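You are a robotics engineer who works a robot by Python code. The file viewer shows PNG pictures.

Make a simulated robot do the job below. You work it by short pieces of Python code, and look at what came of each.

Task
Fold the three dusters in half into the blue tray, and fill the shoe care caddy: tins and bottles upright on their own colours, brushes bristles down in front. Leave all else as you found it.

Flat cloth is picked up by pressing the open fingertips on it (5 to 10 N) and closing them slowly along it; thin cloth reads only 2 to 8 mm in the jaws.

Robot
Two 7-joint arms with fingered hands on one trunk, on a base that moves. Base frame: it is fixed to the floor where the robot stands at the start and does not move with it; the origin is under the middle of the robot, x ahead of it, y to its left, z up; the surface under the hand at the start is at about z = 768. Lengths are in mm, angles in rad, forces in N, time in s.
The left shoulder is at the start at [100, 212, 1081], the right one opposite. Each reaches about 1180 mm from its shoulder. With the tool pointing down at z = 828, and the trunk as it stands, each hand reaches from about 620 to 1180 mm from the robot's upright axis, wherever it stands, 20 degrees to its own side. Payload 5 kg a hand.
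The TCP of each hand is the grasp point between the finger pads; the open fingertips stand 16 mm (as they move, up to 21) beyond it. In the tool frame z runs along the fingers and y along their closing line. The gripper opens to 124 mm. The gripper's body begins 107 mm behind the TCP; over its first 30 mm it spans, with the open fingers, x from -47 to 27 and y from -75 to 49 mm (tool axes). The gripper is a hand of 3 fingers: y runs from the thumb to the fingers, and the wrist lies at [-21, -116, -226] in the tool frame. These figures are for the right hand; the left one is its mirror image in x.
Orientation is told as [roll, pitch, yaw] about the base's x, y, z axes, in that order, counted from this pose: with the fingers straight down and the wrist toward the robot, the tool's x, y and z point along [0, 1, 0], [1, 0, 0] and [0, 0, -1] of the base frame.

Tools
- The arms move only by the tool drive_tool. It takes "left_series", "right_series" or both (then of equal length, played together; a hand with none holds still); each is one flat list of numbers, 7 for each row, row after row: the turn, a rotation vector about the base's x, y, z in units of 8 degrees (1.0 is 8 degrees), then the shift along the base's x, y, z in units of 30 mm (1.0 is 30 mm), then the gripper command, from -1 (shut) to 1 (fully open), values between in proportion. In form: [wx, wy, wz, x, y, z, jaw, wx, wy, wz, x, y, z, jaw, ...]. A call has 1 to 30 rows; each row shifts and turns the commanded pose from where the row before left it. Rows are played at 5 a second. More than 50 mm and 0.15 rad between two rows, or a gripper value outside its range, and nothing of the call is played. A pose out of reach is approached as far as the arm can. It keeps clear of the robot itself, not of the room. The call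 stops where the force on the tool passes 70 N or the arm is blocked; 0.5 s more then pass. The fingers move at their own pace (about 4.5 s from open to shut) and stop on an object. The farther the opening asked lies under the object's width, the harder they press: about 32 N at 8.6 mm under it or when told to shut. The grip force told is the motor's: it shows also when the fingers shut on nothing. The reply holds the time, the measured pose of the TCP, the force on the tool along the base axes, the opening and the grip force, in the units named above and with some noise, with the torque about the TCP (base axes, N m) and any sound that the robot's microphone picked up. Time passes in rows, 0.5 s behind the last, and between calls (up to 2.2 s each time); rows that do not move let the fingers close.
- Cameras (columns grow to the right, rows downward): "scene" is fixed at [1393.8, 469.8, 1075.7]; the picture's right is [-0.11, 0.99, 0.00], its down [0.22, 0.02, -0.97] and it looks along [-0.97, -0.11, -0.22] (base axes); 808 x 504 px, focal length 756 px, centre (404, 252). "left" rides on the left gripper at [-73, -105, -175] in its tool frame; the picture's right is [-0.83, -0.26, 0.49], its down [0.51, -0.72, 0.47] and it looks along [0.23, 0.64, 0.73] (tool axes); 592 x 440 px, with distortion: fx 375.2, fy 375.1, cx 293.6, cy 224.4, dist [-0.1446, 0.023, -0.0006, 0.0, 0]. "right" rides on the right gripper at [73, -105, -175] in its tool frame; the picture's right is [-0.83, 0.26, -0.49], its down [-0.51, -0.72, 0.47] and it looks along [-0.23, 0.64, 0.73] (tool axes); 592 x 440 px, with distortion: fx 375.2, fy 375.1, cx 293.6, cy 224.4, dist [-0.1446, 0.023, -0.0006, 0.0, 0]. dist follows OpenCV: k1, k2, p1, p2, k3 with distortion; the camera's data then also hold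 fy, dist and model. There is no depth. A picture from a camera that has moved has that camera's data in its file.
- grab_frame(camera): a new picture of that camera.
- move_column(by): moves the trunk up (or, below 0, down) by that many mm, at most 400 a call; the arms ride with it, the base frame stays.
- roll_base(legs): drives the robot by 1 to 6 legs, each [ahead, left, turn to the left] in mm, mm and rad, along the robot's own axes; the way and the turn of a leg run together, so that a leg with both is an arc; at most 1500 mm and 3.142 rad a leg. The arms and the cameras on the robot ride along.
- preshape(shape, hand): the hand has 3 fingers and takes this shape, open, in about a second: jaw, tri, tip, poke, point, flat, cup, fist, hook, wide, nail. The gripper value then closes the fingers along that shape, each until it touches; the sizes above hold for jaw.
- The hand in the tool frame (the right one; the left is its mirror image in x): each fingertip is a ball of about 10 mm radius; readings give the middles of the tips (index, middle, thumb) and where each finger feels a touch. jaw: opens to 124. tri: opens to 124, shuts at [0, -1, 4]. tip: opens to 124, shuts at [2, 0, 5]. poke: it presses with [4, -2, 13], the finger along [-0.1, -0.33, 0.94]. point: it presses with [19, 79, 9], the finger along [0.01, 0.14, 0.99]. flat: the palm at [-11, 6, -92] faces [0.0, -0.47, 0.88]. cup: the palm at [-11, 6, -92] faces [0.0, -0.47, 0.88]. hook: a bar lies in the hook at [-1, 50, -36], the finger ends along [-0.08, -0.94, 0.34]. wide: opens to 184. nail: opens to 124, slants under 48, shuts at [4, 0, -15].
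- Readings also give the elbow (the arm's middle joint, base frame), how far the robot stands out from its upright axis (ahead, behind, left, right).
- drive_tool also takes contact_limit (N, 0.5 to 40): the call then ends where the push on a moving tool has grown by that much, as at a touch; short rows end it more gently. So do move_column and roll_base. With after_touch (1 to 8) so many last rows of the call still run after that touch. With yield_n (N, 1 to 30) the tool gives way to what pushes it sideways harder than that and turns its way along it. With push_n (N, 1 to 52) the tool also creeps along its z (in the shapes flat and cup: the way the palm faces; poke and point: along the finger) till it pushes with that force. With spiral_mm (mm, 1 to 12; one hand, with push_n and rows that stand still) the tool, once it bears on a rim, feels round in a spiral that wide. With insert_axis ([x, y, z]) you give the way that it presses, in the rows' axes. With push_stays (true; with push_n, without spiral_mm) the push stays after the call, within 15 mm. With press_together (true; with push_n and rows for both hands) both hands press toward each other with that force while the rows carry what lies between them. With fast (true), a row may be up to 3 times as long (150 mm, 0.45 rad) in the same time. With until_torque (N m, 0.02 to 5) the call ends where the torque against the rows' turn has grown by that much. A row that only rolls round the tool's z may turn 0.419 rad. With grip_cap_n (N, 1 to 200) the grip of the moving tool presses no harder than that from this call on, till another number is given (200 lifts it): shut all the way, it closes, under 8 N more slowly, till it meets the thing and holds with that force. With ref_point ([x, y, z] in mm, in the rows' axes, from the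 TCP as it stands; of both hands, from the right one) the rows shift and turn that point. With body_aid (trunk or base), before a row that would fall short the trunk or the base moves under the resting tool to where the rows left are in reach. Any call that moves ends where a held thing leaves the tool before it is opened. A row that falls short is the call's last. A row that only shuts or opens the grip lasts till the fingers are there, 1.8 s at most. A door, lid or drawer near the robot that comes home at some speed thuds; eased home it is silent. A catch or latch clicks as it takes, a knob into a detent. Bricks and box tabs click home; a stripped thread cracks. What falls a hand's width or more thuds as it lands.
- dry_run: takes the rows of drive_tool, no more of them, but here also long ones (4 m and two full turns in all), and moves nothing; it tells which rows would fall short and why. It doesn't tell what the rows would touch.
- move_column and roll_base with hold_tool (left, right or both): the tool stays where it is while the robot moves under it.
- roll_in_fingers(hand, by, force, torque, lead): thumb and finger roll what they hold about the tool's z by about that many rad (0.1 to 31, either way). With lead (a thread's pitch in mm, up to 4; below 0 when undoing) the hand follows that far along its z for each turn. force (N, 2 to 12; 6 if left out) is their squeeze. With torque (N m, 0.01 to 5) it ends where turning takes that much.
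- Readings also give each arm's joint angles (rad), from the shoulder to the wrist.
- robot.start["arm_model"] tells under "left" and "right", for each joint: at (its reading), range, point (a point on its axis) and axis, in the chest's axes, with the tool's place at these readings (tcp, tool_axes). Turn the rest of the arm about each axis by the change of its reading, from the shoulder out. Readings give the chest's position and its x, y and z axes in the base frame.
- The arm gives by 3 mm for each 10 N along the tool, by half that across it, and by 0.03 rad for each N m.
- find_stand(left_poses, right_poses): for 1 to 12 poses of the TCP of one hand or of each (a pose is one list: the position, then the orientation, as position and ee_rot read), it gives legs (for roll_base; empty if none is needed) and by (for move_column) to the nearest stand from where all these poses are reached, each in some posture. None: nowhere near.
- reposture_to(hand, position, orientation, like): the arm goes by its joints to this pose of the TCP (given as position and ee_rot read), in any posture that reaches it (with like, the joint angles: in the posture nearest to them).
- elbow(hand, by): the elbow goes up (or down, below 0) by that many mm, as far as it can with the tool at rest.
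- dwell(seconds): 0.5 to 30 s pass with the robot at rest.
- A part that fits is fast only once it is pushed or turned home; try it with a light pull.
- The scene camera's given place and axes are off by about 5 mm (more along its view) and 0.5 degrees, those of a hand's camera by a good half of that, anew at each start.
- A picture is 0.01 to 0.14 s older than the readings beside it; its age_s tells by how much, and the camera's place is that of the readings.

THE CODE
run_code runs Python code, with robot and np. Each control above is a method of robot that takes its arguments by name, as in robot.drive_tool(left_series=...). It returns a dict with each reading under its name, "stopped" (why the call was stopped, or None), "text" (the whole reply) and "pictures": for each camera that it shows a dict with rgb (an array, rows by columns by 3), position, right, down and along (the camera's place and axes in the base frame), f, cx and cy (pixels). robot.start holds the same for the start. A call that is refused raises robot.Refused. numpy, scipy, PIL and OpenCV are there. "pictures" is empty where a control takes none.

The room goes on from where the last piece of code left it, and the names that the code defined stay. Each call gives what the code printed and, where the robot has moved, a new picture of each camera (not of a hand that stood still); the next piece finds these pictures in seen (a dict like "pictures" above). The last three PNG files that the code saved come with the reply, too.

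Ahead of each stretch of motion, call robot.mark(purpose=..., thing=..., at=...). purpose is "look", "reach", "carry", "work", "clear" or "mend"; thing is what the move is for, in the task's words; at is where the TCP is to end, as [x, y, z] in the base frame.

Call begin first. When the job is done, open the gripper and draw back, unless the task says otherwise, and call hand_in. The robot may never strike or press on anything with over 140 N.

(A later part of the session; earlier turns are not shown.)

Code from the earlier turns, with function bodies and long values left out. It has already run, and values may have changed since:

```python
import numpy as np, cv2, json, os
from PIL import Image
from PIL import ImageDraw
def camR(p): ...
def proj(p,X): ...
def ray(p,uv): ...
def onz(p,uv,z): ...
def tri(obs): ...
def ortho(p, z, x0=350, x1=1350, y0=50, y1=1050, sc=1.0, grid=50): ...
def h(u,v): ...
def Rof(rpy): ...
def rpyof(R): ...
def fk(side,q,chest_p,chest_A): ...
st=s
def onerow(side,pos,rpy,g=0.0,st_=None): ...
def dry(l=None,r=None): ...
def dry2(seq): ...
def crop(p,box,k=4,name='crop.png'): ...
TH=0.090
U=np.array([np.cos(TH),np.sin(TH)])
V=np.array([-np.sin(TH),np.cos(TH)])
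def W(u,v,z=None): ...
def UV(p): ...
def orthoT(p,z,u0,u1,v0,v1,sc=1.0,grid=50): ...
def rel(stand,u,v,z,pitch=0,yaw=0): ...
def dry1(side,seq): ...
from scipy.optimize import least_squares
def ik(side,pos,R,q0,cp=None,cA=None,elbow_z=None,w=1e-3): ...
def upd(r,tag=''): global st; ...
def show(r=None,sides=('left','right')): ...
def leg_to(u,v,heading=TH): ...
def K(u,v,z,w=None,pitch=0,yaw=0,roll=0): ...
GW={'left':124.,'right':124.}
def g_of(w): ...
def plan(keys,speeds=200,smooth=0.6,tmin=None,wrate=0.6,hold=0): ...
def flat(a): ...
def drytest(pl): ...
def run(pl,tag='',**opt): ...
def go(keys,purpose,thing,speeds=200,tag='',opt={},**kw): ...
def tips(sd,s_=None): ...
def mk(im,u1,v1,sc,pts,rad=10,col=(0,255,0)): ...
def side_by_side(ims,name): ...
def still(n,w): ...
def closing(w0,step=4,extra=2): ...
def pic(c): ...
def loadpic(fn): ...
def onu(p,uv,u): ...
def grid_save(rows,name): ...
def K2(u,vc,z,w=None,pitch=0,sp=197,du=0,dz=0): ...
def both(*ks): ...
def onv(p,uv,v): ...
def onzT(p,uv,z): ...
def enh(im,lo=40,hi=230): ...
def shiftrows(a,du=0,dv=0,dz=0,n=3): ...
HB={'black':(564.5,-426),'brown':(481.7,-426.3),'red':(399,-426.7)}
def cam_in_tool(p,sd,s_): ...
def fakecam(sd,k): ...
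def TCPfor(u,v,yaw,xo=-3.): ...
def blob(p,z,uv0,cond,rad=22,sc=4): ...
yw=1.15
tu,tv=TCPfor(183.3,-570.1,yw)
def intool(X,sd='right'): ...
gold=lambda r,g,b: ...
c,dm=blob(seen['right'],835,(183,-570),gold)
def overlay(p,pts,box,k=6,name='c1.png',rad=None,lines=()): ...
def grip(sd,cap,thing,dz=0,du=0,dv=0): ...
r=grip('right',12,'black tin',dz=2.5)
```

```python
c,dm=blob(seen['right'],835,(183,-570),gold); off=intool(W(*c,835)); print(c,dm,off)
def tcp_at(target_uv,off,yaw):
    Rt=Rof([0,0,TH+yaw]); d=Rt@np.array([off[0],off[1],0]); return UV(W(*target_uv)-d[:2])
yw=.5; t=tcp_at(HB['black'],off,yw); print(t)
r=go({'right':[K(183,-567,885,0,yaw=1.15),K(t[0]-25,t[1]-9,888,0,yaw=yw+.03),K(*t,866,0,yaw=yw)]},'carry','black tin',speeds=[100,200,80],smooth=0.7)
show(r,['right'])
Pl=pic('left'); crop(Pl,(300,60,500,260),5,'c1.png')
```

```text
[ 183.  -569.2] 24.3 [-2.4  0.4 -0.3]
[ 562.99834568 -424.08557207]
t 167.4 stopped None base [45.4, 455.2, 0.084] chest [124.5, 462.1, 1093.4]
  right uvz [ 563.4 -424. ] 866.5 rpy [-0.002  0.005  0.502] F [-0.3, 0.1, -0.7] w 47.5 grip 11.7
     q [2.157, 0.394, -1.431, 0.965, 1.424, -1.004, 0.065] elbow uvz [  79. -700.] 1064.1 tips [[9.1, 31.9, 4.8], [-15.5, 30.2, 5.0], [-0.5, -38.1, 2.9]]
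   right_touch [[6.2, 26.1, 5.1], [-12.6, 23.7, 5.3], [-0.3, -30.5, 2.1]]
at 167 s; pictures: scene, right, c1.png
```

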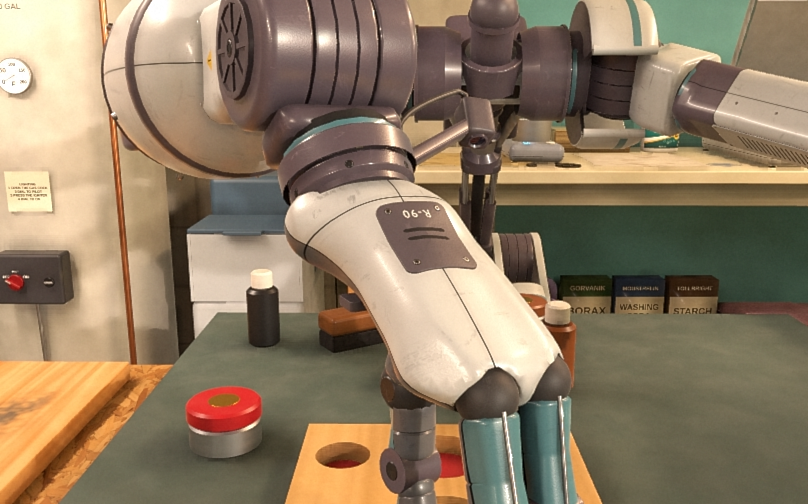

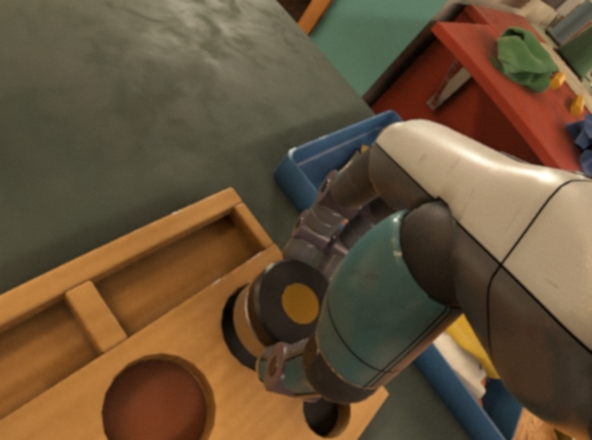

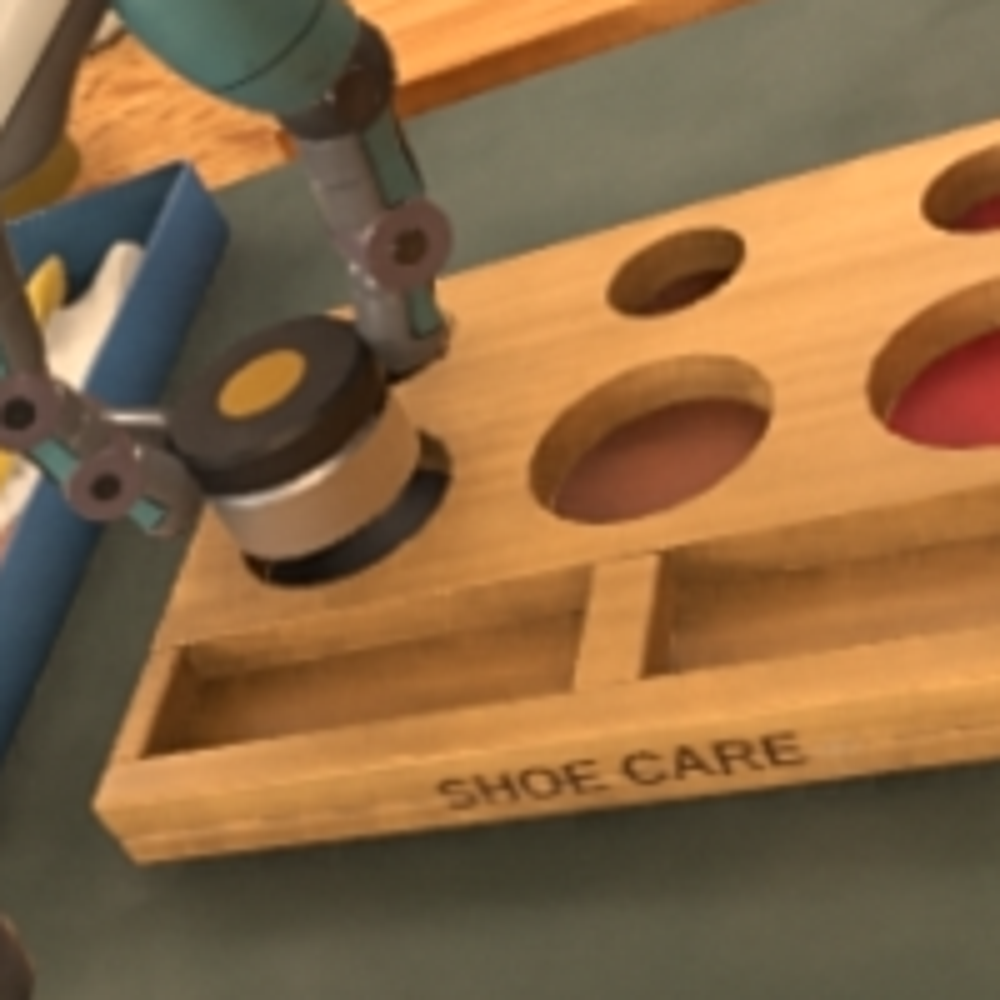

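```python
def circ(u,v,z,r,n=60):
    a=np.linspace(0,2*np.pi,n); return np.array([W(u+r*np.cos(t),v+r*np.sin(t),z) for t in a])
def fit_hole(p,uv0,rad,z=822,search=5,arc=None,sc=5,fixr=True):
    R_=rad+search+3
    im=cv2.GaussianBlur(np.array(orthoT(p,z,uv0[0]-R_,uv0[0]+R_,uv0[1]-R_,uv0[1]+R_,sc,grid=0)).astype(np.float32),(0,0),2)
    g=im[...,0]*.5+im[...,1]*.5; P=[]
    for a in np.radians(np.arange(*(arc or (0,360)),4)):
        rr=np.arange(rad-search,rad+search,.1); x=(R_-rr*np.sin(a))*sc-.5; y=(R_-rr*np.cos(a))*sc-.5
        pr=cv2.remap(g,x[None].astype(np.float32),y[None].astype(np.float32),cv2.INTER_LINEAR)[0]
        dd=pr[8:]-pr[:-8]; i=np.argmax(dd)
        if dd[i]>5: P.append([uv0[0]+rr[i+4]*np.cos(a),uv0[1]+rr[i+4]*np.sin(a)])
    P=np.array(P)
    f=lambda x: np.linalg.norm(P-x[:2],axis=1)-(rad if fixr else x[2])
    o=least_squares(f,[*uv0,rad],loss='cauchy',f_scale=.4)
    return o.x.round(1),int((np.abs(o.fun)<.7).sum()),len(P)
Pr=seen['right']; zt=st['right_position'][2]+.3
print('tin R',blob(Pr,zt,HB['black'],gold,rad=18))
print('brown hole R',fit_hole(Pr,HB['brown'],30.3,fixr=False),'black hole R',fit_hole(Pr,HB['black'],30.3,arc=(100,200)))
print('tin L',blob(Pl,zt,(564,-430),gold,rad=22),'holes L',fit_hole(Pl,(482,-429),30.3,fixr=False),fit_hole(Pl,(565,-429),30.3,arc=(20,190)))
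side_by_side([mk(orthoT(Pr,822,430,630,-540,-320,4,grid=10),630,-320,4,[HB['black'],HB['brown']],30.3),orthoT(Pr,zt,500,630,-480,-370,4,grid=10)],'both.png')
```

```text
tin R (array([ 564.8, -426.4]), np.float64(23.9))
brown hole R (array([ 480.3, -426.9,   30.4]), 61, 63) black hole R (array([ 562.9, -426.7,   30.3]), 25, 25)
tin L (array([ 567.2, -428.2]), np.float64(26.3)) holes L (array([ 481.6, -429.8,   30.8]), 90, 90) (array([ 564.9, -428.9,   30.3]), 42, 43)
at 167 s; pictures: both.png
```

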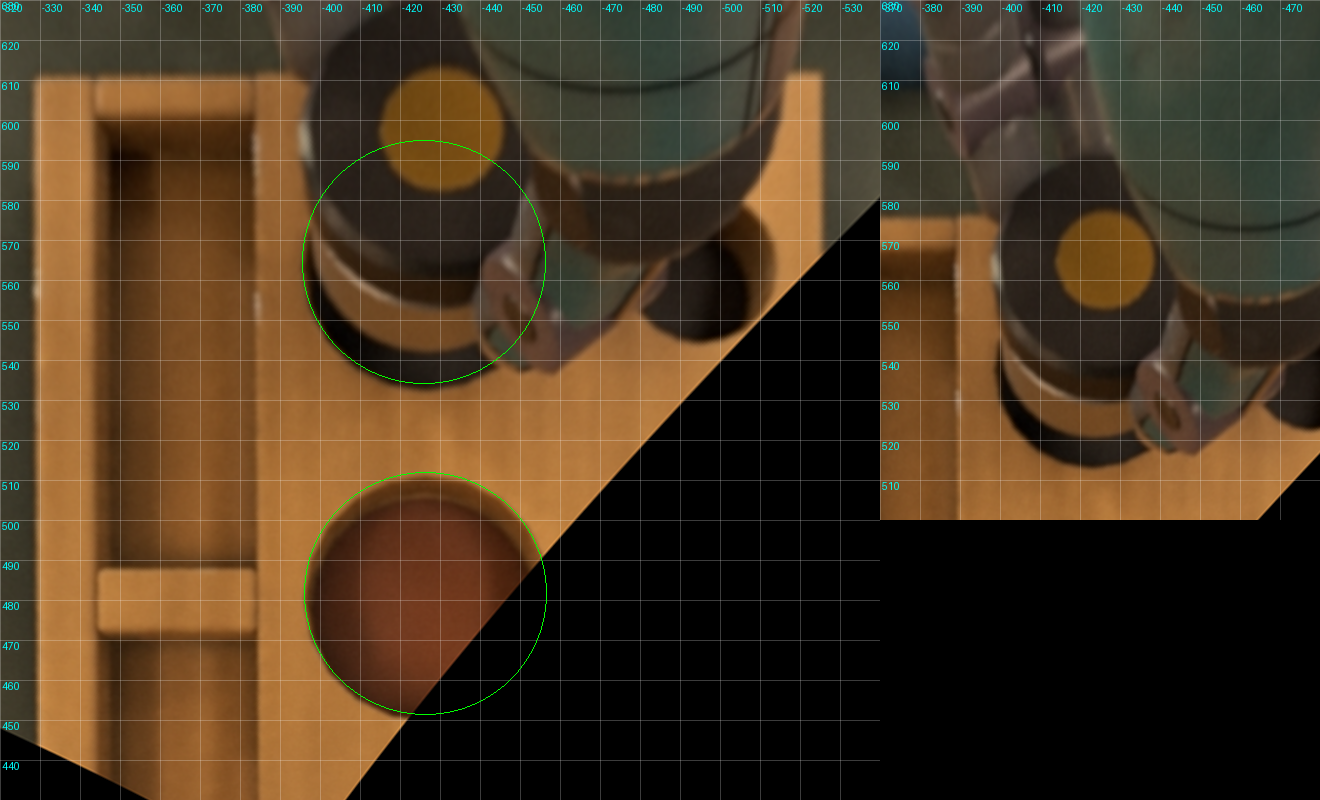

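```python
def here(sd='right'):
    p=np.array(st[sd+'_position']); return (*UV(p),p[2])
u,v,z=here()
r=go({'right':[K(u-2,v-.4,z-4,0,yaw=yw),K(u-2,v-.4,839,0,yaw=yw)]},'carry','black tin',speeds=[20,24],smooth=0.3,opt=dict(contact_limit=3))
show(r,['right'])
Pl=pic('left'); crop(Pl,(300,60,500,260),5,'c1.png')
```

```text
t 169.4 stopped stopped in row 8 (right hand): the force on the tool changed by as much as was asked; the commanded pose now lies on the row's line, as far along as the tool got base [45.4, 455.2, 0.084] chest [124.4, 461.9, 1094.3]
  right uvz [ 561.3 -424.8] 845.2 rpy [ 0.002 -0.009  0.502] F [-0.1, 0.1, 0.4] w 47.2 grip 11.9
     q [2.136, 0.408, -1.452, 0.986, 1.421, -0.96, 0.079] elbow uvz [  77. -707.] 1055.1 tips [[9.1, 31.9, 4.8], [-15.5, 30.2, 5.0], [-0.5, -38.1, 2.9]]
   right_touch [[6.9, 25.3, 5.2], [-11.4, 24.3, 5.2], [0.0, -30.3, 3.0]]
at 169 s; pictures: scene, right, c1.png
```

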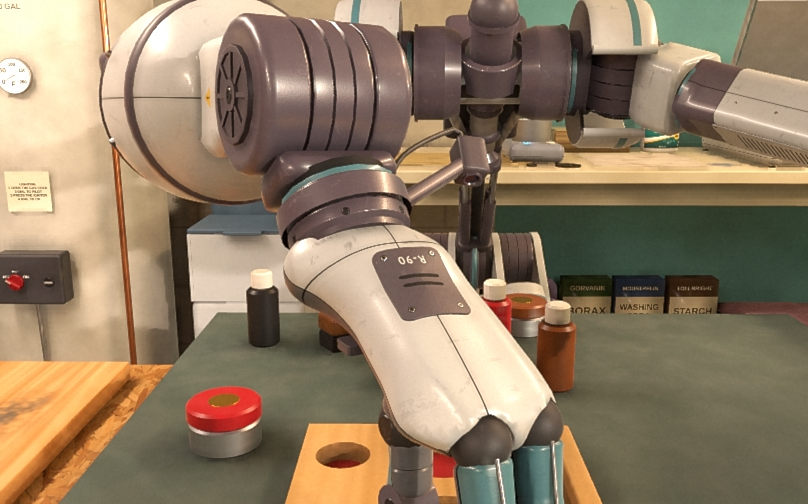

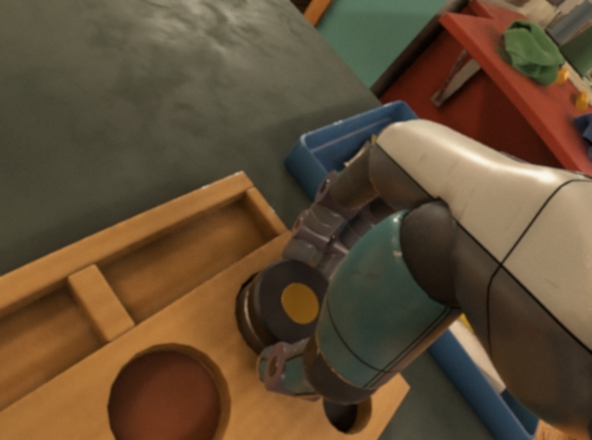

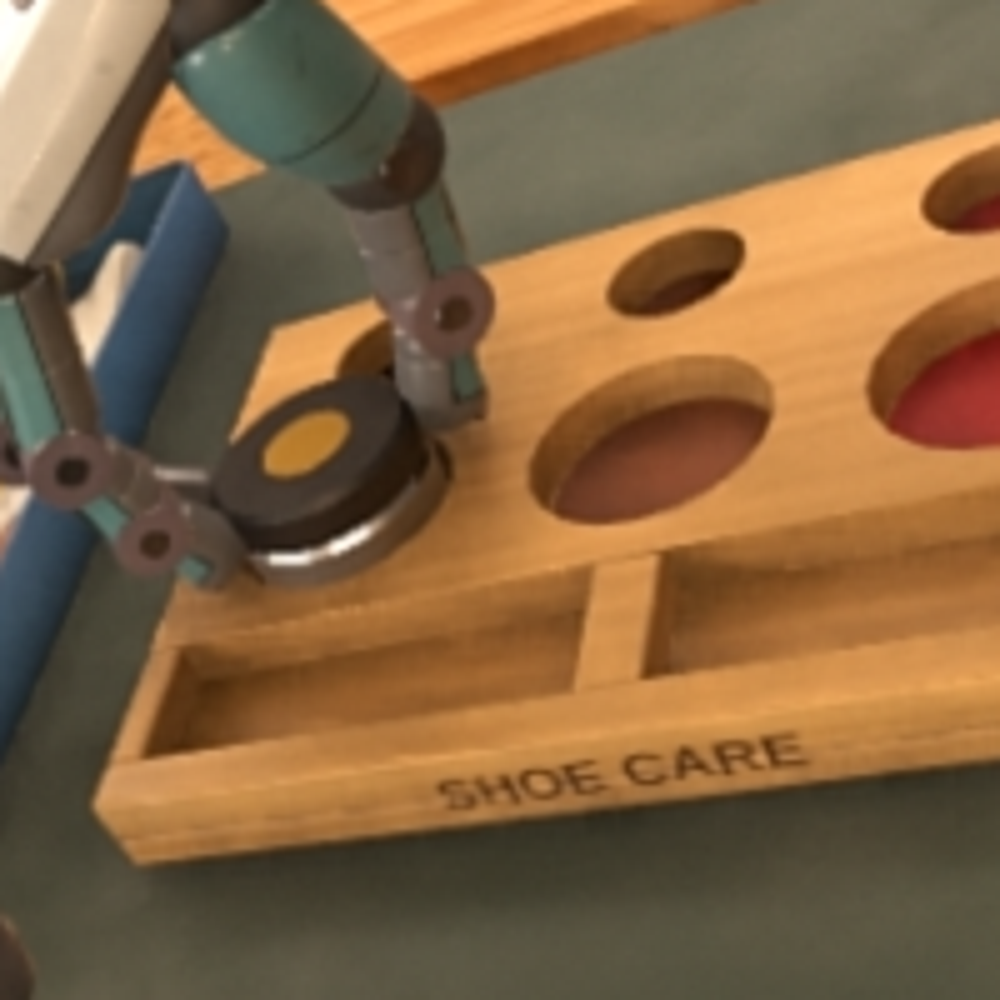

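```python
def release_then(keys,w,thing_done,thing_next,speeds,rise=35,**kw):
    u,v,z=here(); yaw=st['right_ee_rot'][2]-TH
    robot.mark(purpose='clear',thing=thing_done,at=flat(W(u,v,z+rise)))
    r=run({'right':still(1,w)})
    return go({'right':[K(u,v,z+rise,w,yaw=yaw)]+keys},'reach',thing_next,speeds=[110]+speeds,**kw)
yw=.6; tu,tv=TCPfor(64,-327,yw)
r=release_then([K(470,-408,925,78,yaw=.52),K(tu+15,tv-2,925,78,yaw=yw),K(tu,tv,880,78,yaw=yw)],64,'black tin','brown tin',[200,220,110],smooth=0.7)
show(r,['right'])
Pl=pic('left'); crop(Pl,(300,60,560,260),4,'c1.png')
```

```text
t 174.9 stopped None base [45.4, 455.2, 0.084] chest [124.4, 461.9, 1094.8]
  right uvz [  62.1 -324.5] 880.4 rpy [-0.002  0.002  0.591] F [-0.2, -0.1, -0.1] w 75.9 grip 0.1
     q [2.213, 0.749, -1.511, 2.452, 1.038, -1.33, 1.166] elbow uvz [  -2. -848.] 1087.8 tips [[9.2, 49.9, 4.6], [-15.6, 48.0, 5.3], [-0.5, -50.4, 3.3]]
at 175 s; pictures: scene, right, c1.png
```

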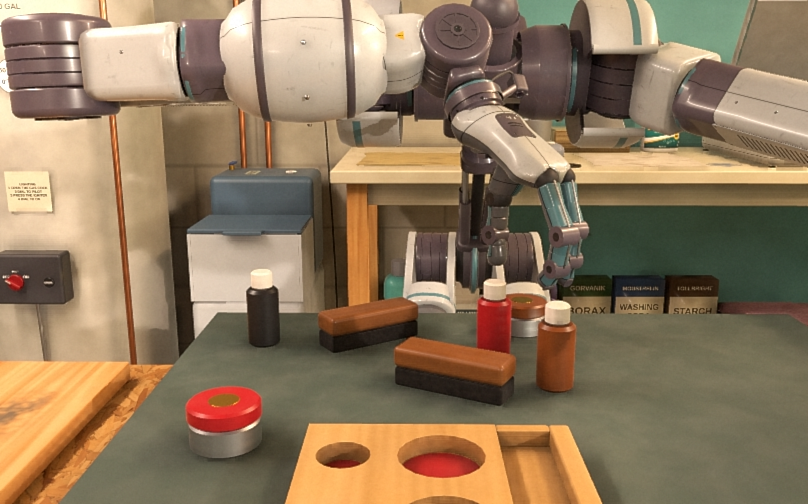

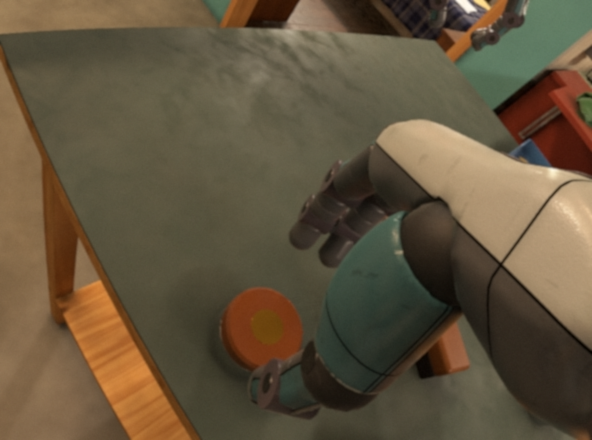

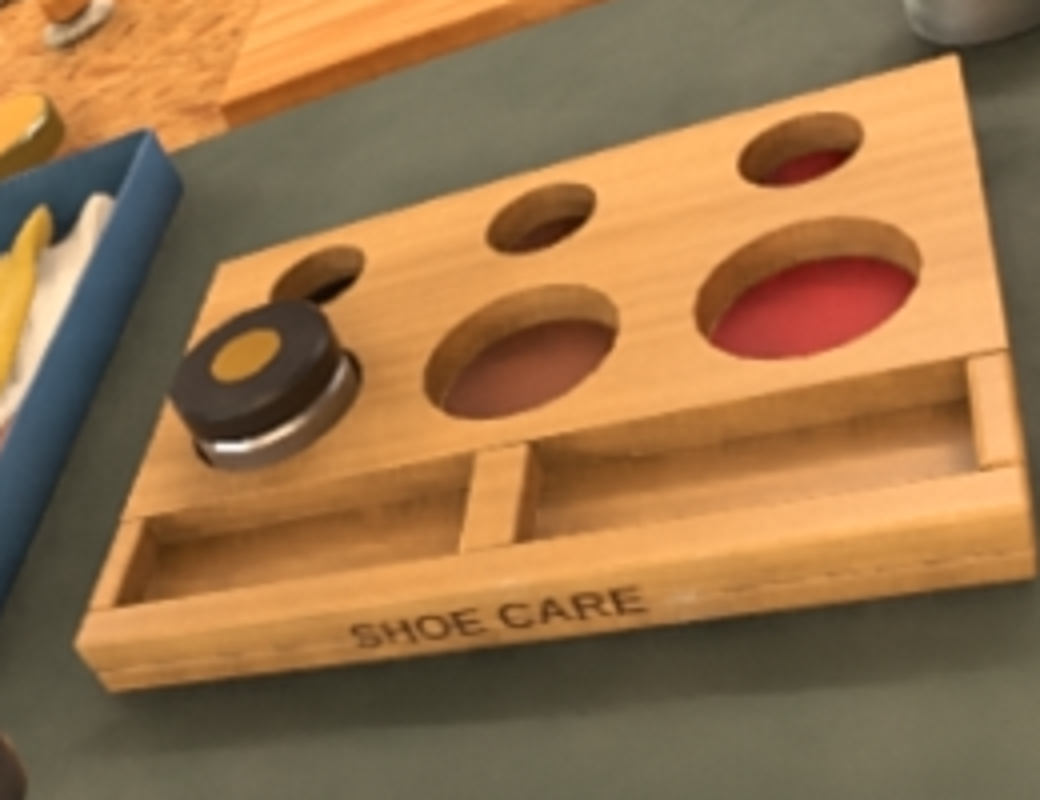

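```python
def gold2(r,g,b):
    q=g/np.maximum(r,1); n=q.shape[0]; c=np.median(q[n//2-10:n//2+10,n//2-10:n//2+10]); 
    yy,xx=np.mgrid[:n,:n]; rr=np.hypot(yy-n/2,xx-n/2); o=np.median(q[(rr>n*.44)&(rr<n*.5)])
    return (q>(c+o)/2)&(rr<n/2)&(b<.45*r)
c0=onzT(seen['right'],(267,326),835); c,dm=blob(seen['right'],835,c0,gold2,rad=19); print(c0,c,dm,intool(W(*c,835)))
assert abs(dm-24.5)<2 and np.linalg.norm(c-[64,-327])<6
tu,tv=TCPfor(*c,yw,-2.5)
r=go({'right':[K(tu,tv,835,78,yaw=yw)]},'reach','brown tin',speeds=[70],smooth=0.4)
r=grip('right',12,'brown tin'); show(r,['right'])
```

```text
[  64.2 -328.5] [  64.1 -328.5] 23.8 [-4.4 -0.5 45.4]
t 178.5 stopped None base [45.4, 455.2, 0.084] chest [124.3, 461.8, 1094.9]
  right uvz [  63.2 -326.9] 834.8 rpy [-0.002  0.003  0.599] F [-0.2, 0.1, 0.2] w 47.8 grip 12.2
     q [2.142, 0.757, -1.571, 2.449, 0.925, -1.295, 1.164] elbow uvz [  -5. -852.] 1059.9 tips [[8.6, 31.2, 5.0], [-15.4, 29.1, 5.7], [0.1, -39.2, 2.7]]
   left_mean force [-0.05, 0.11, -0.16]
   right_mean force [-0.31, 0.12, 0.08]
   right_touch [[5.7, 25.0, 5.0], [-12.0, 23.2, 4.9], [0.9, -31.3, 3.4]]
at 179 s; pictures: scene, right
```

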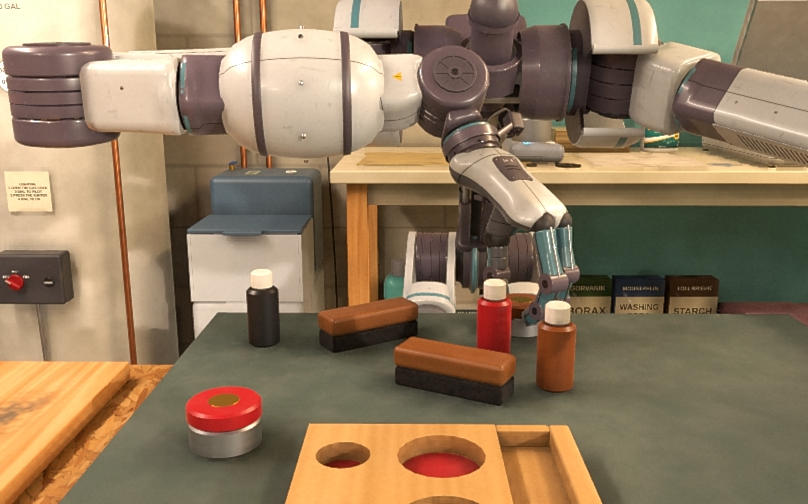

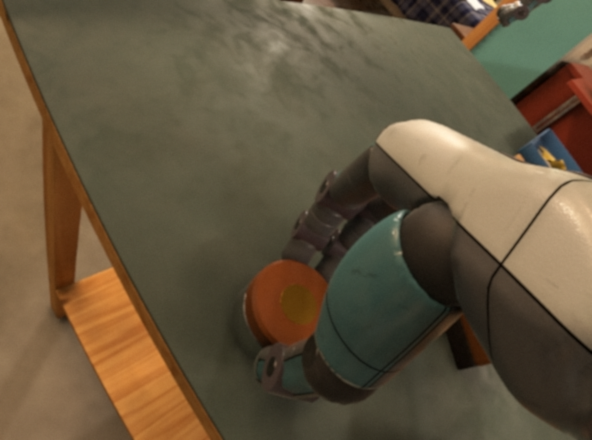

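```python
c,dm=blob(seen['right'],835,c,gold2,rad=19); off=intool(W(*c,835)); print(c,dm,off)
HB={'black':(563,-426.7),'brown':(480.3,-426.9),'red':(397.6,-427.1)}
u,v,z=here(); yw=1.1; t=tcp_at(HB['brown'],off,yw); print(t)
r=go({'right':[K(u,v,935,0,yaw=.6),K(300,-383,935,0,yaw=.9),K(t[0]-8,t[1]+2,895,0,yaw=yw),K(*t,866,0,yaw=yw)]},'carry','brown tin',speeds=[130,210,200,90],smooth=0.6)
show(r,['right'])
Pl=pic('left'); Pr=pic('right'); crop(Pl,(340,60,540,260),5,'c1.png')
zt=st['right_position'][2]+.3
print('tin R',blob(Pr,zt,HB['brown'],gold2,rad=19))
print('red hole R',fit_hole(Pr,HB['red'],30.3,fixr=False),'brown hole R',fit_hole(Pr,HB['brown'],30.3,arc=(130,225)))
orthoT(Pr,822,350,550,-540,-320,4,grid=10).save('both.png')
```

```text
[  63.9 -328.8] 23.9 [-2.  -0.5 -0.2]
[ 478.74438334 -425.54720408]
t 182.8 stopped None base [45.4, 455.2, 0.084] chest [124.7, 461.8, 1094.0]
  right uvz [ 478.9 -425.8] 865.5 rpy [ 5.000e-03 -1.000e-03  1.106e+00] F [-0.3, 0.0, -0.6] w 46.7 grip 11.9
     q [2.115, 0.504, -1.37, 1.105, 1.777, -1.122, -0.588] elbow uvz [  59. -749.] 1049.9 tips [[8.6, 31.2, 5.0], [-15.4, 29.1, 5.7], [0.7, -39.4, 3.7]]
   right_touch [[6.4, 24.8, 4.6], [-12.6, 22.8, 4.5], [0.5, -31.1, 3.5]]
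tin R (array([ 479.9, -427.2]), np.float64(23.7))
red hole R (array([ 397.9, -425. ,   30.4]), 90, 90) brown hole R (array([ 480.5, -425.2,   30.3]), 24, 24)
at 183 s; pictures: scene, right, c1.png, both.png
```

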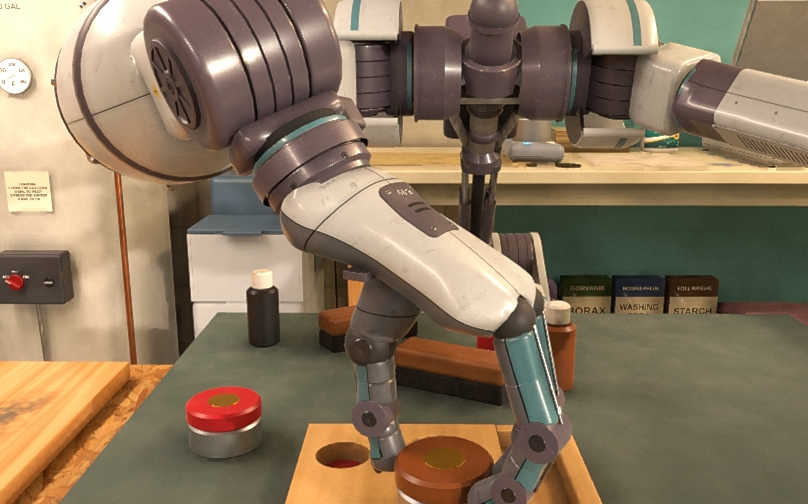

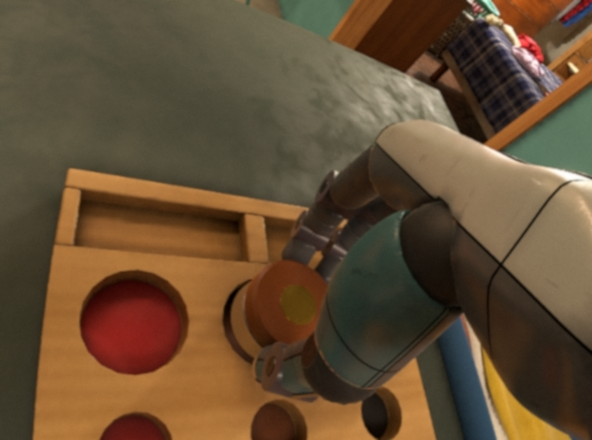

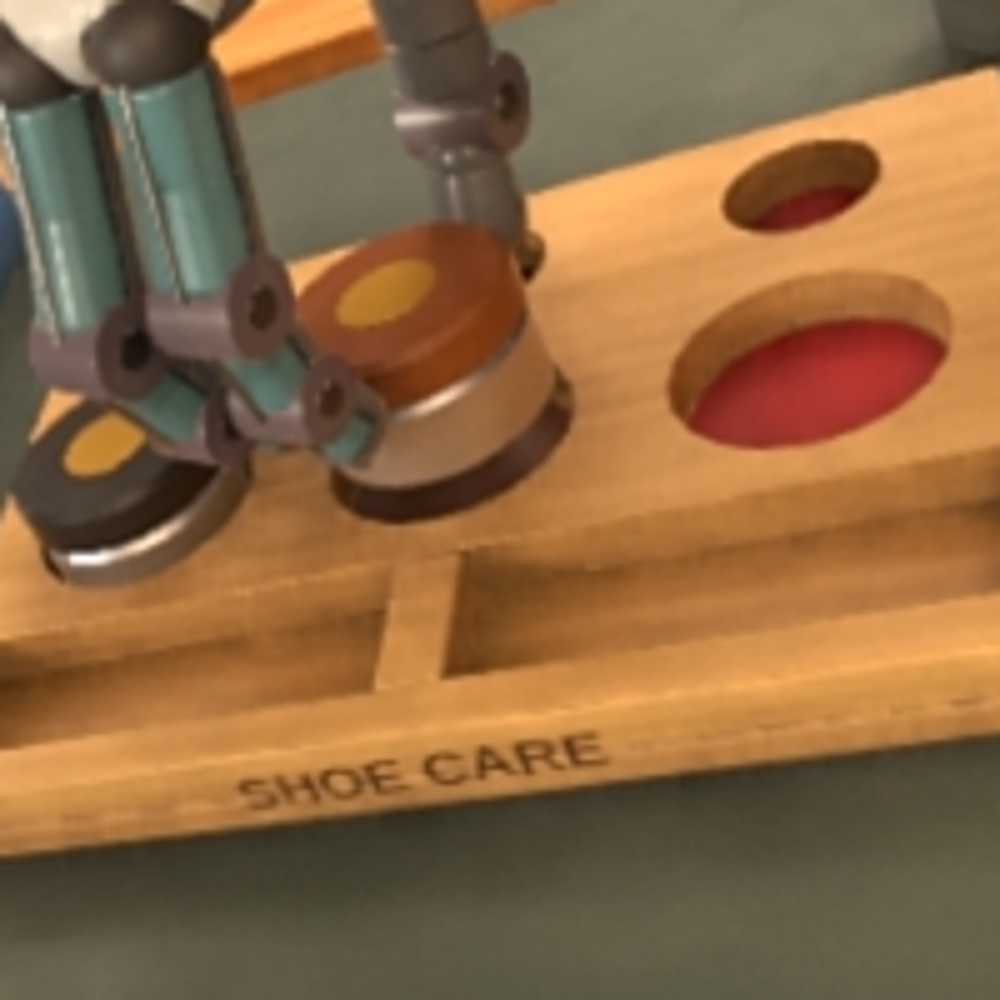

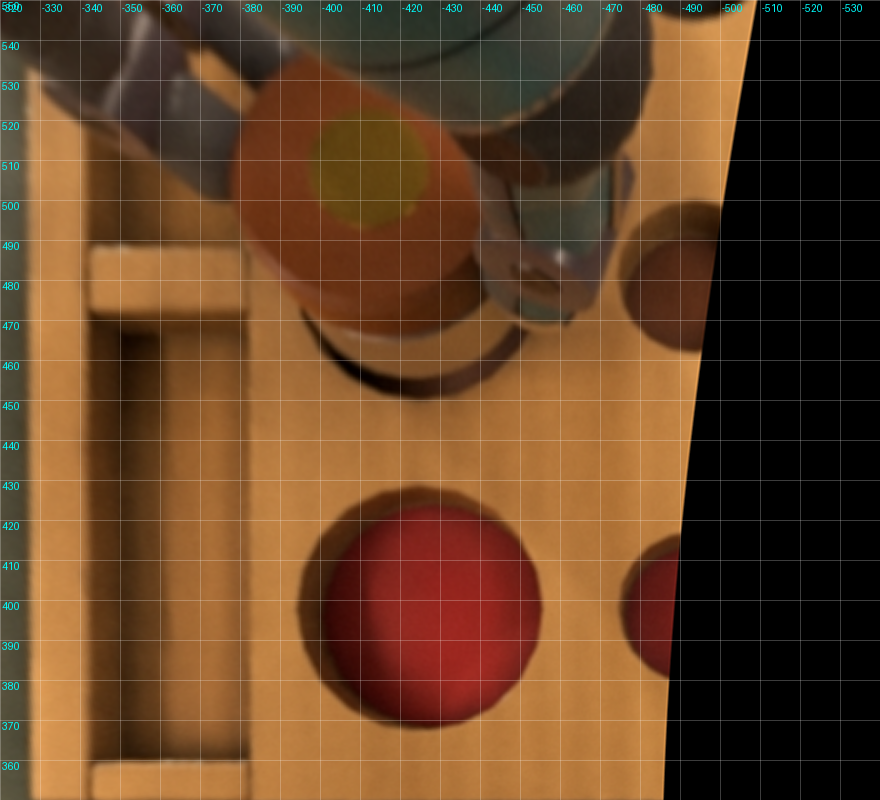

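```python
u,v,z=here()
r=go({'right':[K(u+1.3,v+1.8,z-4,0,yaw=yw),K(u+1.3,v+1.8,841,0,yaw=yw)]},'carry','brown tin',speeds=[20,24],smooth=0.3,opt=dict(contact_limit=3))
show(r,['right'])
if here()[2]<848:
    yw=1.1; tu,tv=TCPfor(339,-593,yw,-2.5)
    r=release_then([K(tu+20,tv+24,893,78,yaw=yw),K(tu,tv,878,78,yaw=yw)],64,'brown tin','red tin',[190,100],smooth=0.6,rise=42)
    show(r,['right'])
Pl=pic('left'); crop(Pl,(300,60,560,260),4,'c1.png')
```

```text
t 184.9 stopped stopped in row 7 (right hand): the force on the tool changed by as much as was asked; the commanded pose now lies on the row's line, as far along as the tool got base [45.4, 455.2, 0.084] chest [124.3, 461.8, 1094.0]
  right uvz [ 479.8 -423.8] 845.7 rpy [-0.002 -0.002  1.099] F [0.3, 0.3, 0.5] w 46.7 grip 12.4
     q [2.089, 0.503, -1.367, 1.108, 1.754, -1.098, -0.586] elbow uvz [  58. -749.] 1039.0 tips [[8.6, 31.2, 5.0], [-15.4, 29.1, 5.7], [0.7, -38.6, 2.4]]
   right_touch [[5.2, 24.9, 5.0], [-12.1, 23.0, 4.5], [-0.3, -30.9, 3.3]]
t 189.0 stopped None base [45.4, 455.2, 0.084] chest [124.4, 461.9, 1094.0]
  right uvz [ 337.  -591.1] 878.1 rpy [0.    0.002 1.099] F [-0.2, 0.0, 0.1] w 76.7 grip 0.1
     q [2.054, 0.963, -1.309, 1.588, 1.806, -1.147, -0.546] elbow uvz [ -77. -922.] 1046.0 tips [[8.6, 48.6, 4.8], [-15.4, 47.0, 5.3], [0.0, -50.1, 4.4]]
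at 189 s; pictures: scene, right, c1.png
```

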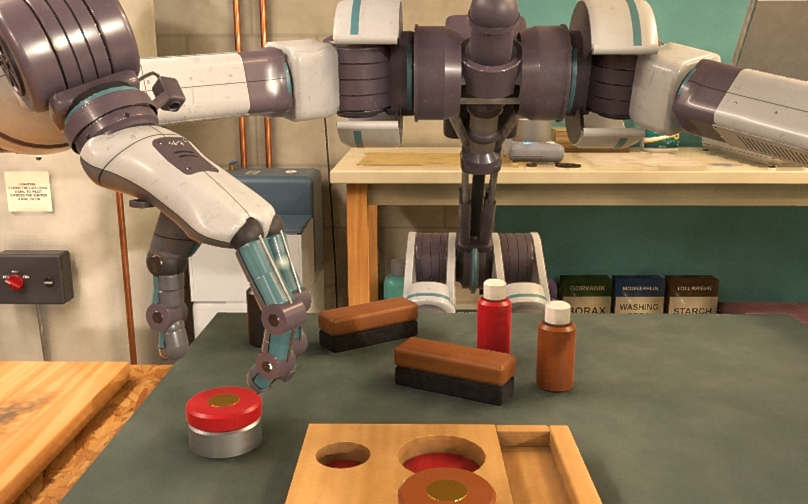

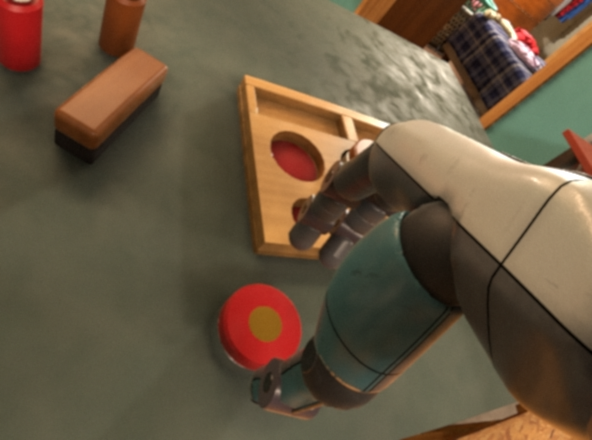

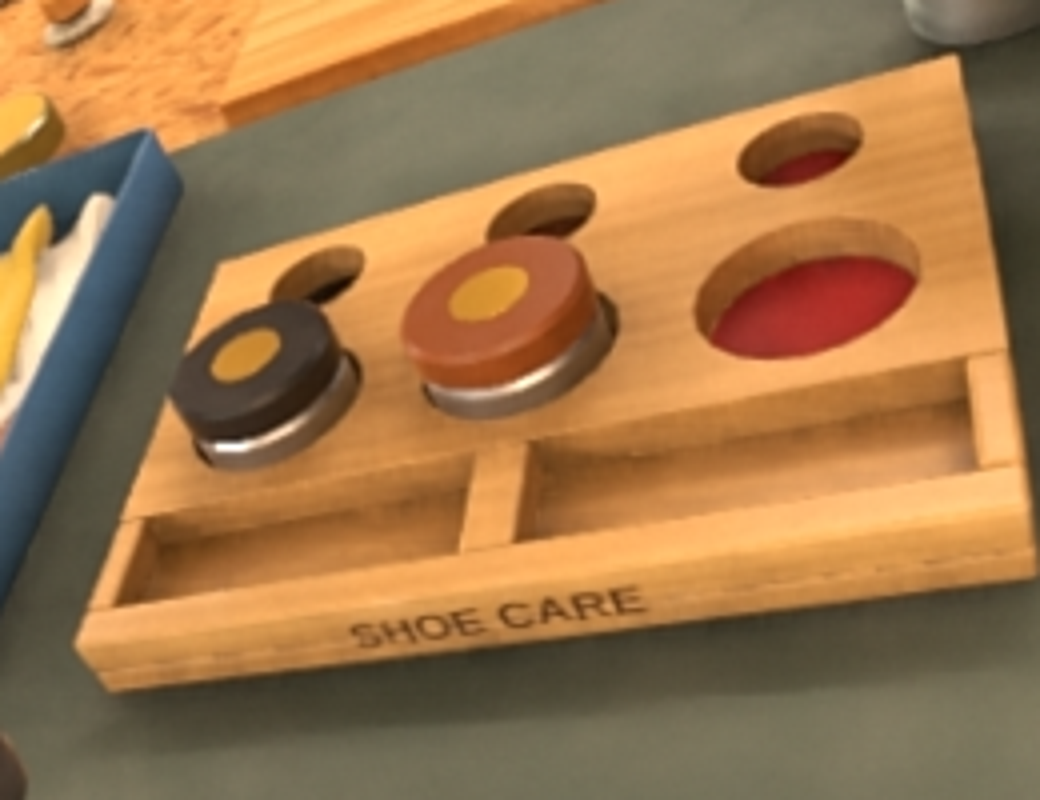

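```python
c0=onzT(seen['right'],(265,324),835); c,dm=blob(seen['right'],835,c0,gold2,rad=19); print(c0,c,dm,intool(W(*c,835)))
assert abs(dm-24.5)<2 and np.linalg.norm(c-[339,-593])<6
yw=.9; tu,tv=TCPfor(*c,yw,-2.5)
r=go({'right':[K(tu,tv,858,73,yaw=yw),K(tu,tv,835,73,yaw=yw)]},'reach','red tin',speeds=[70,60],smooth=0.4)
r=grip('right',12,'red tin'); show(r,['right'])
Pr=pic('right'); c,dm=blob(Pr,835,c,gold2,rad=19); off=intool(W(*c,835)); print(c,dm,off)
assert 44<st['right_width']<54
u,v,z=here(); y0=yw; yw=1.1; HB['red']=(398.3,-425.2); t=tcp_at(HB['red'],off,yw); print(t)
r=go({'right':[K(u,v,882,0,yaw=y0),K(t[0]-7,t[1]-20,882,0,yaw=yw),K(*t,866,0,yaw=yw)]},'carry','red tin',speeds=[110,170,70],smooth=0.6)
show(r,['right'])
Pl=pic('left'); Pr=pic('right'); crop(Pl,(380,40,580,240),5,'c1.png')
zt=st['right_position'][2]+.3
print('tin R',blob(Pr,zt,HB['red'],gold2,rad=19))
print('red hole R',fit_hole(Pr,HB['red'],30.3,arc=(130,225)))
orthoT(Pr,822,330,480,-540,-320,4,grid=10).save('both.png')
```

```text
[ 337.7 -592.5] [ 338. -592.] 23.9 [-1.3 -0.3 43.1]
t 192.4 stopped None base [45.4, 455.2, 0.084] chest [124.5, 461.8, 1094.1]
  right uvz [ 335.3 -591. ] 834.6 rpy [-0.002  0.002  0.9  ] F [-0.3, -0.2, 0.1] w 48.1 grip 12.2
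     q [2.026, 1.002, -1.37, 1.67, 1.655, -1.005, -0.297] elbow uvz [ -93. -932.] 1038.1 tips [[7.4, 31.2, 5.0], [-16.0, 29.6, 4.3], [0.2, -39.1, 3.7]]
   left_mean force [0.15, 0.14, -0.26]
   right_mean force [-0.12, -0.05, 0.22]
   right_touch [[6.6, 24.4, 4.6], [-12.6, 23.6, 5.4], [-0.9, -31.3, 4.3]]
[ 338.9 -593.6] 24.4 [-4.4  0.2 -0.4]
[ 394.28796839 -423.38241854]
t 195.1 stopped None base [45.4, 455.2, 0.084] chest [124.9, 461.7, 1093.4]
  right uvz [ 394.4 -423.3] 865.6 rpy [0.002 0.004 1.095] F [-0.2, -0.1, -0.7] w 47.5 grip 11.9
     q [2.098, 0.663, -1.381, 1.454, 1.691, -1.077, -0.368] elbow uvz [  21. -816.] 1045.1 tips [[9.3, 31.2, 4.7], [-16.0, 29.6, 4.3], [0.2, -39.1, 3.7]]
   right_touch [[7.0, 24.4, 4.9], [-13.4, 23.0, 5.3], [-0.9, -30.9, 4.3]]
tin R (array([ 398.3, -425.4]), np.float64(24.7))
red hole R (array([ 398.5, -425.8,   30.3]), 24, 24)
at 195 s; pictures: scene, right, c1.png, both.png
```

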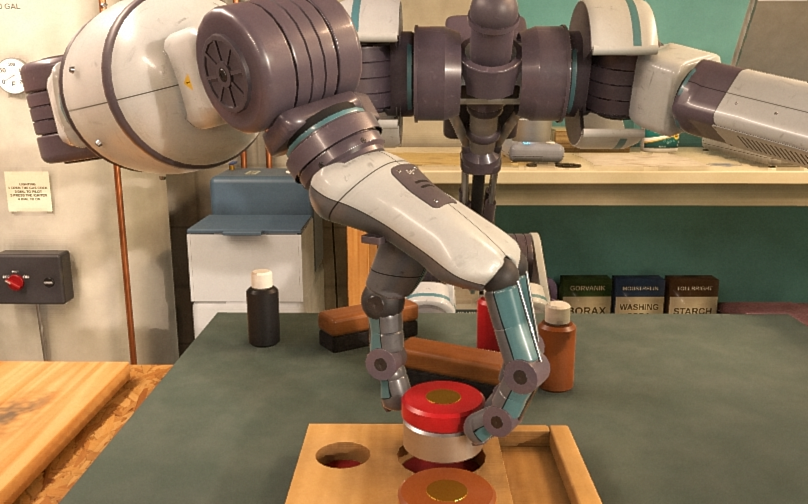

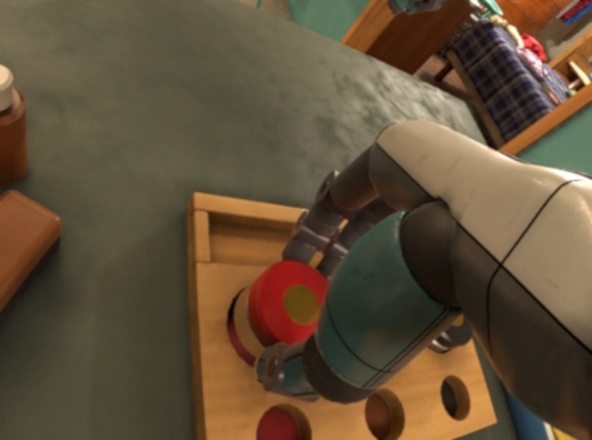

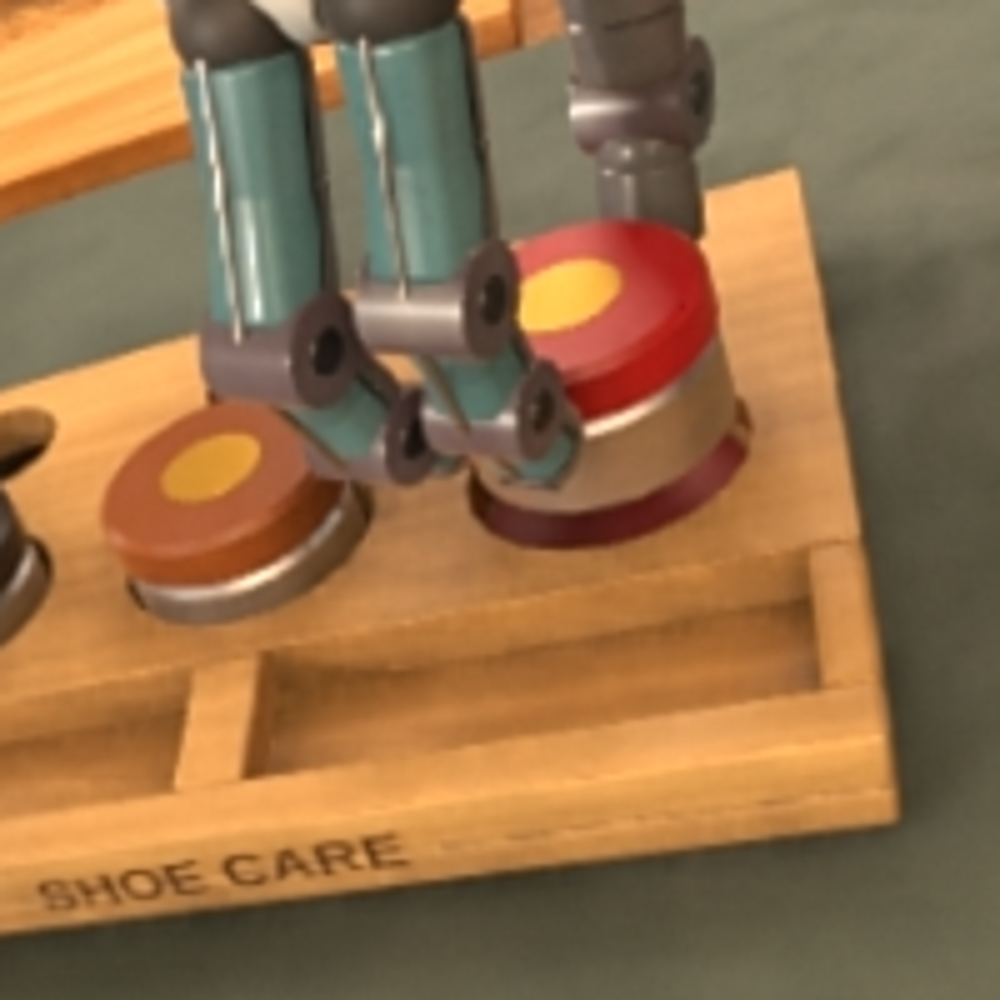

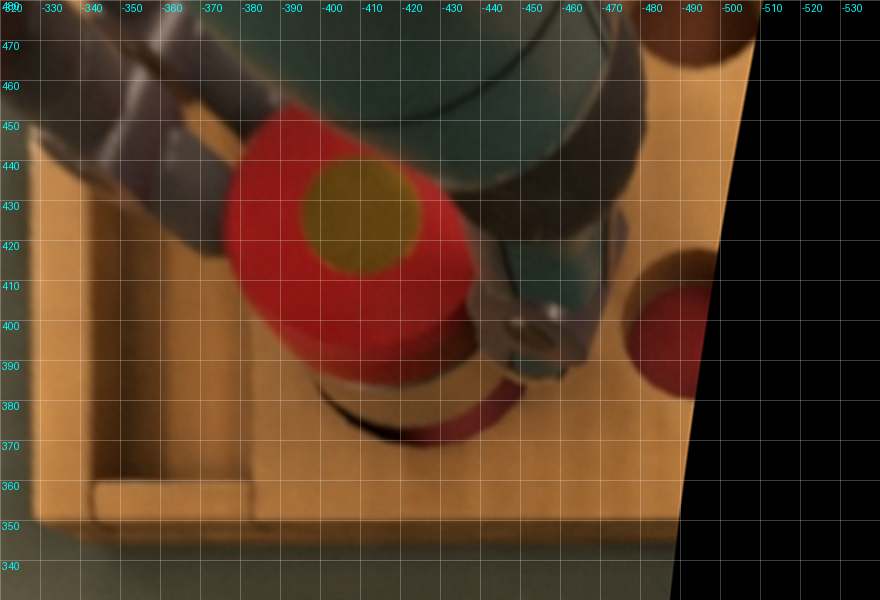

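```python
u,v,z=here()
r=go({'right':[K(u+.8,v-.5,z-4,0,yaw=yw),K(u+.8,v-.5,841,0,yaw=yw)]},'carry','red tin',speeds=[20,24],smooth=0.3,opt=dict(contact_limit=3))
show(r,['right'])
if here()[2]<848:
    yw=.6; tu,tv=TCPfor(111,-608,yw,-3)
    r=release_then([K(tu+50,tv+30,912,58,yaw=yw+.07),K(tu,tv,905,58,yaw=yw)],63,'red tin','black bottle',[210,110],smooth=0.6,rise=45)
    show(r,['right'])
Pl=pic('left'); crop(Pl,(300,60,560,260),4,'c1.png')
```

```text
t 197.1 stopped stopped in row 7 (right hand): the force on the tool changed by as much as was asked; the commanded pose now lies on the row's line, as far along as the tool got base [45.4, 455.2, 0.084] chest [124.7, 461.8, 1093.4]
  right uvz [ 395.1 -423.4] 844.8 rpy [-1.000e-03 -4.000e-03  1.106e+00] F [-0.1, 0.2, 0.2] w 47.5 grip 12.0
     q [2.066, 0.663, -1.375, 1.452, 1.681, -1.056, -0.391] elbow uvz [  20. -816.] 1032.9 tips [[9.3, 31.2, 4.7], [-16.0, 29.6, 4.3], [-0.7, -38.4, 4.3]]
   right_touch [[6.2, 24.3, 5.1], [-13.0, 22.5, 4.9], [-2.0, -31.3, 4.2]]
t 202.0 stopped None base [45.4, 455.2, 0.084] chest [124.8, 461.8, 1093.4]
  right uvz [ 109.5 -605.5] 904.9 rpy [-0.002 -0.003  0.605] F [0.0, 0.0, 0.0] w 57.5 grip 0.0
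     q [2.112, 1.421, -1.34, 2.339, 1.44, -1.063, 0.356] elbow uvz [ -270. -1015.] 1080.1 tips [[8.7, 38.6, 5.6], [-15.2, 39.0, 5.0], [0.4, -39.4, 4.8]]
at 202 s; pictures: scene, right, c1.png
```

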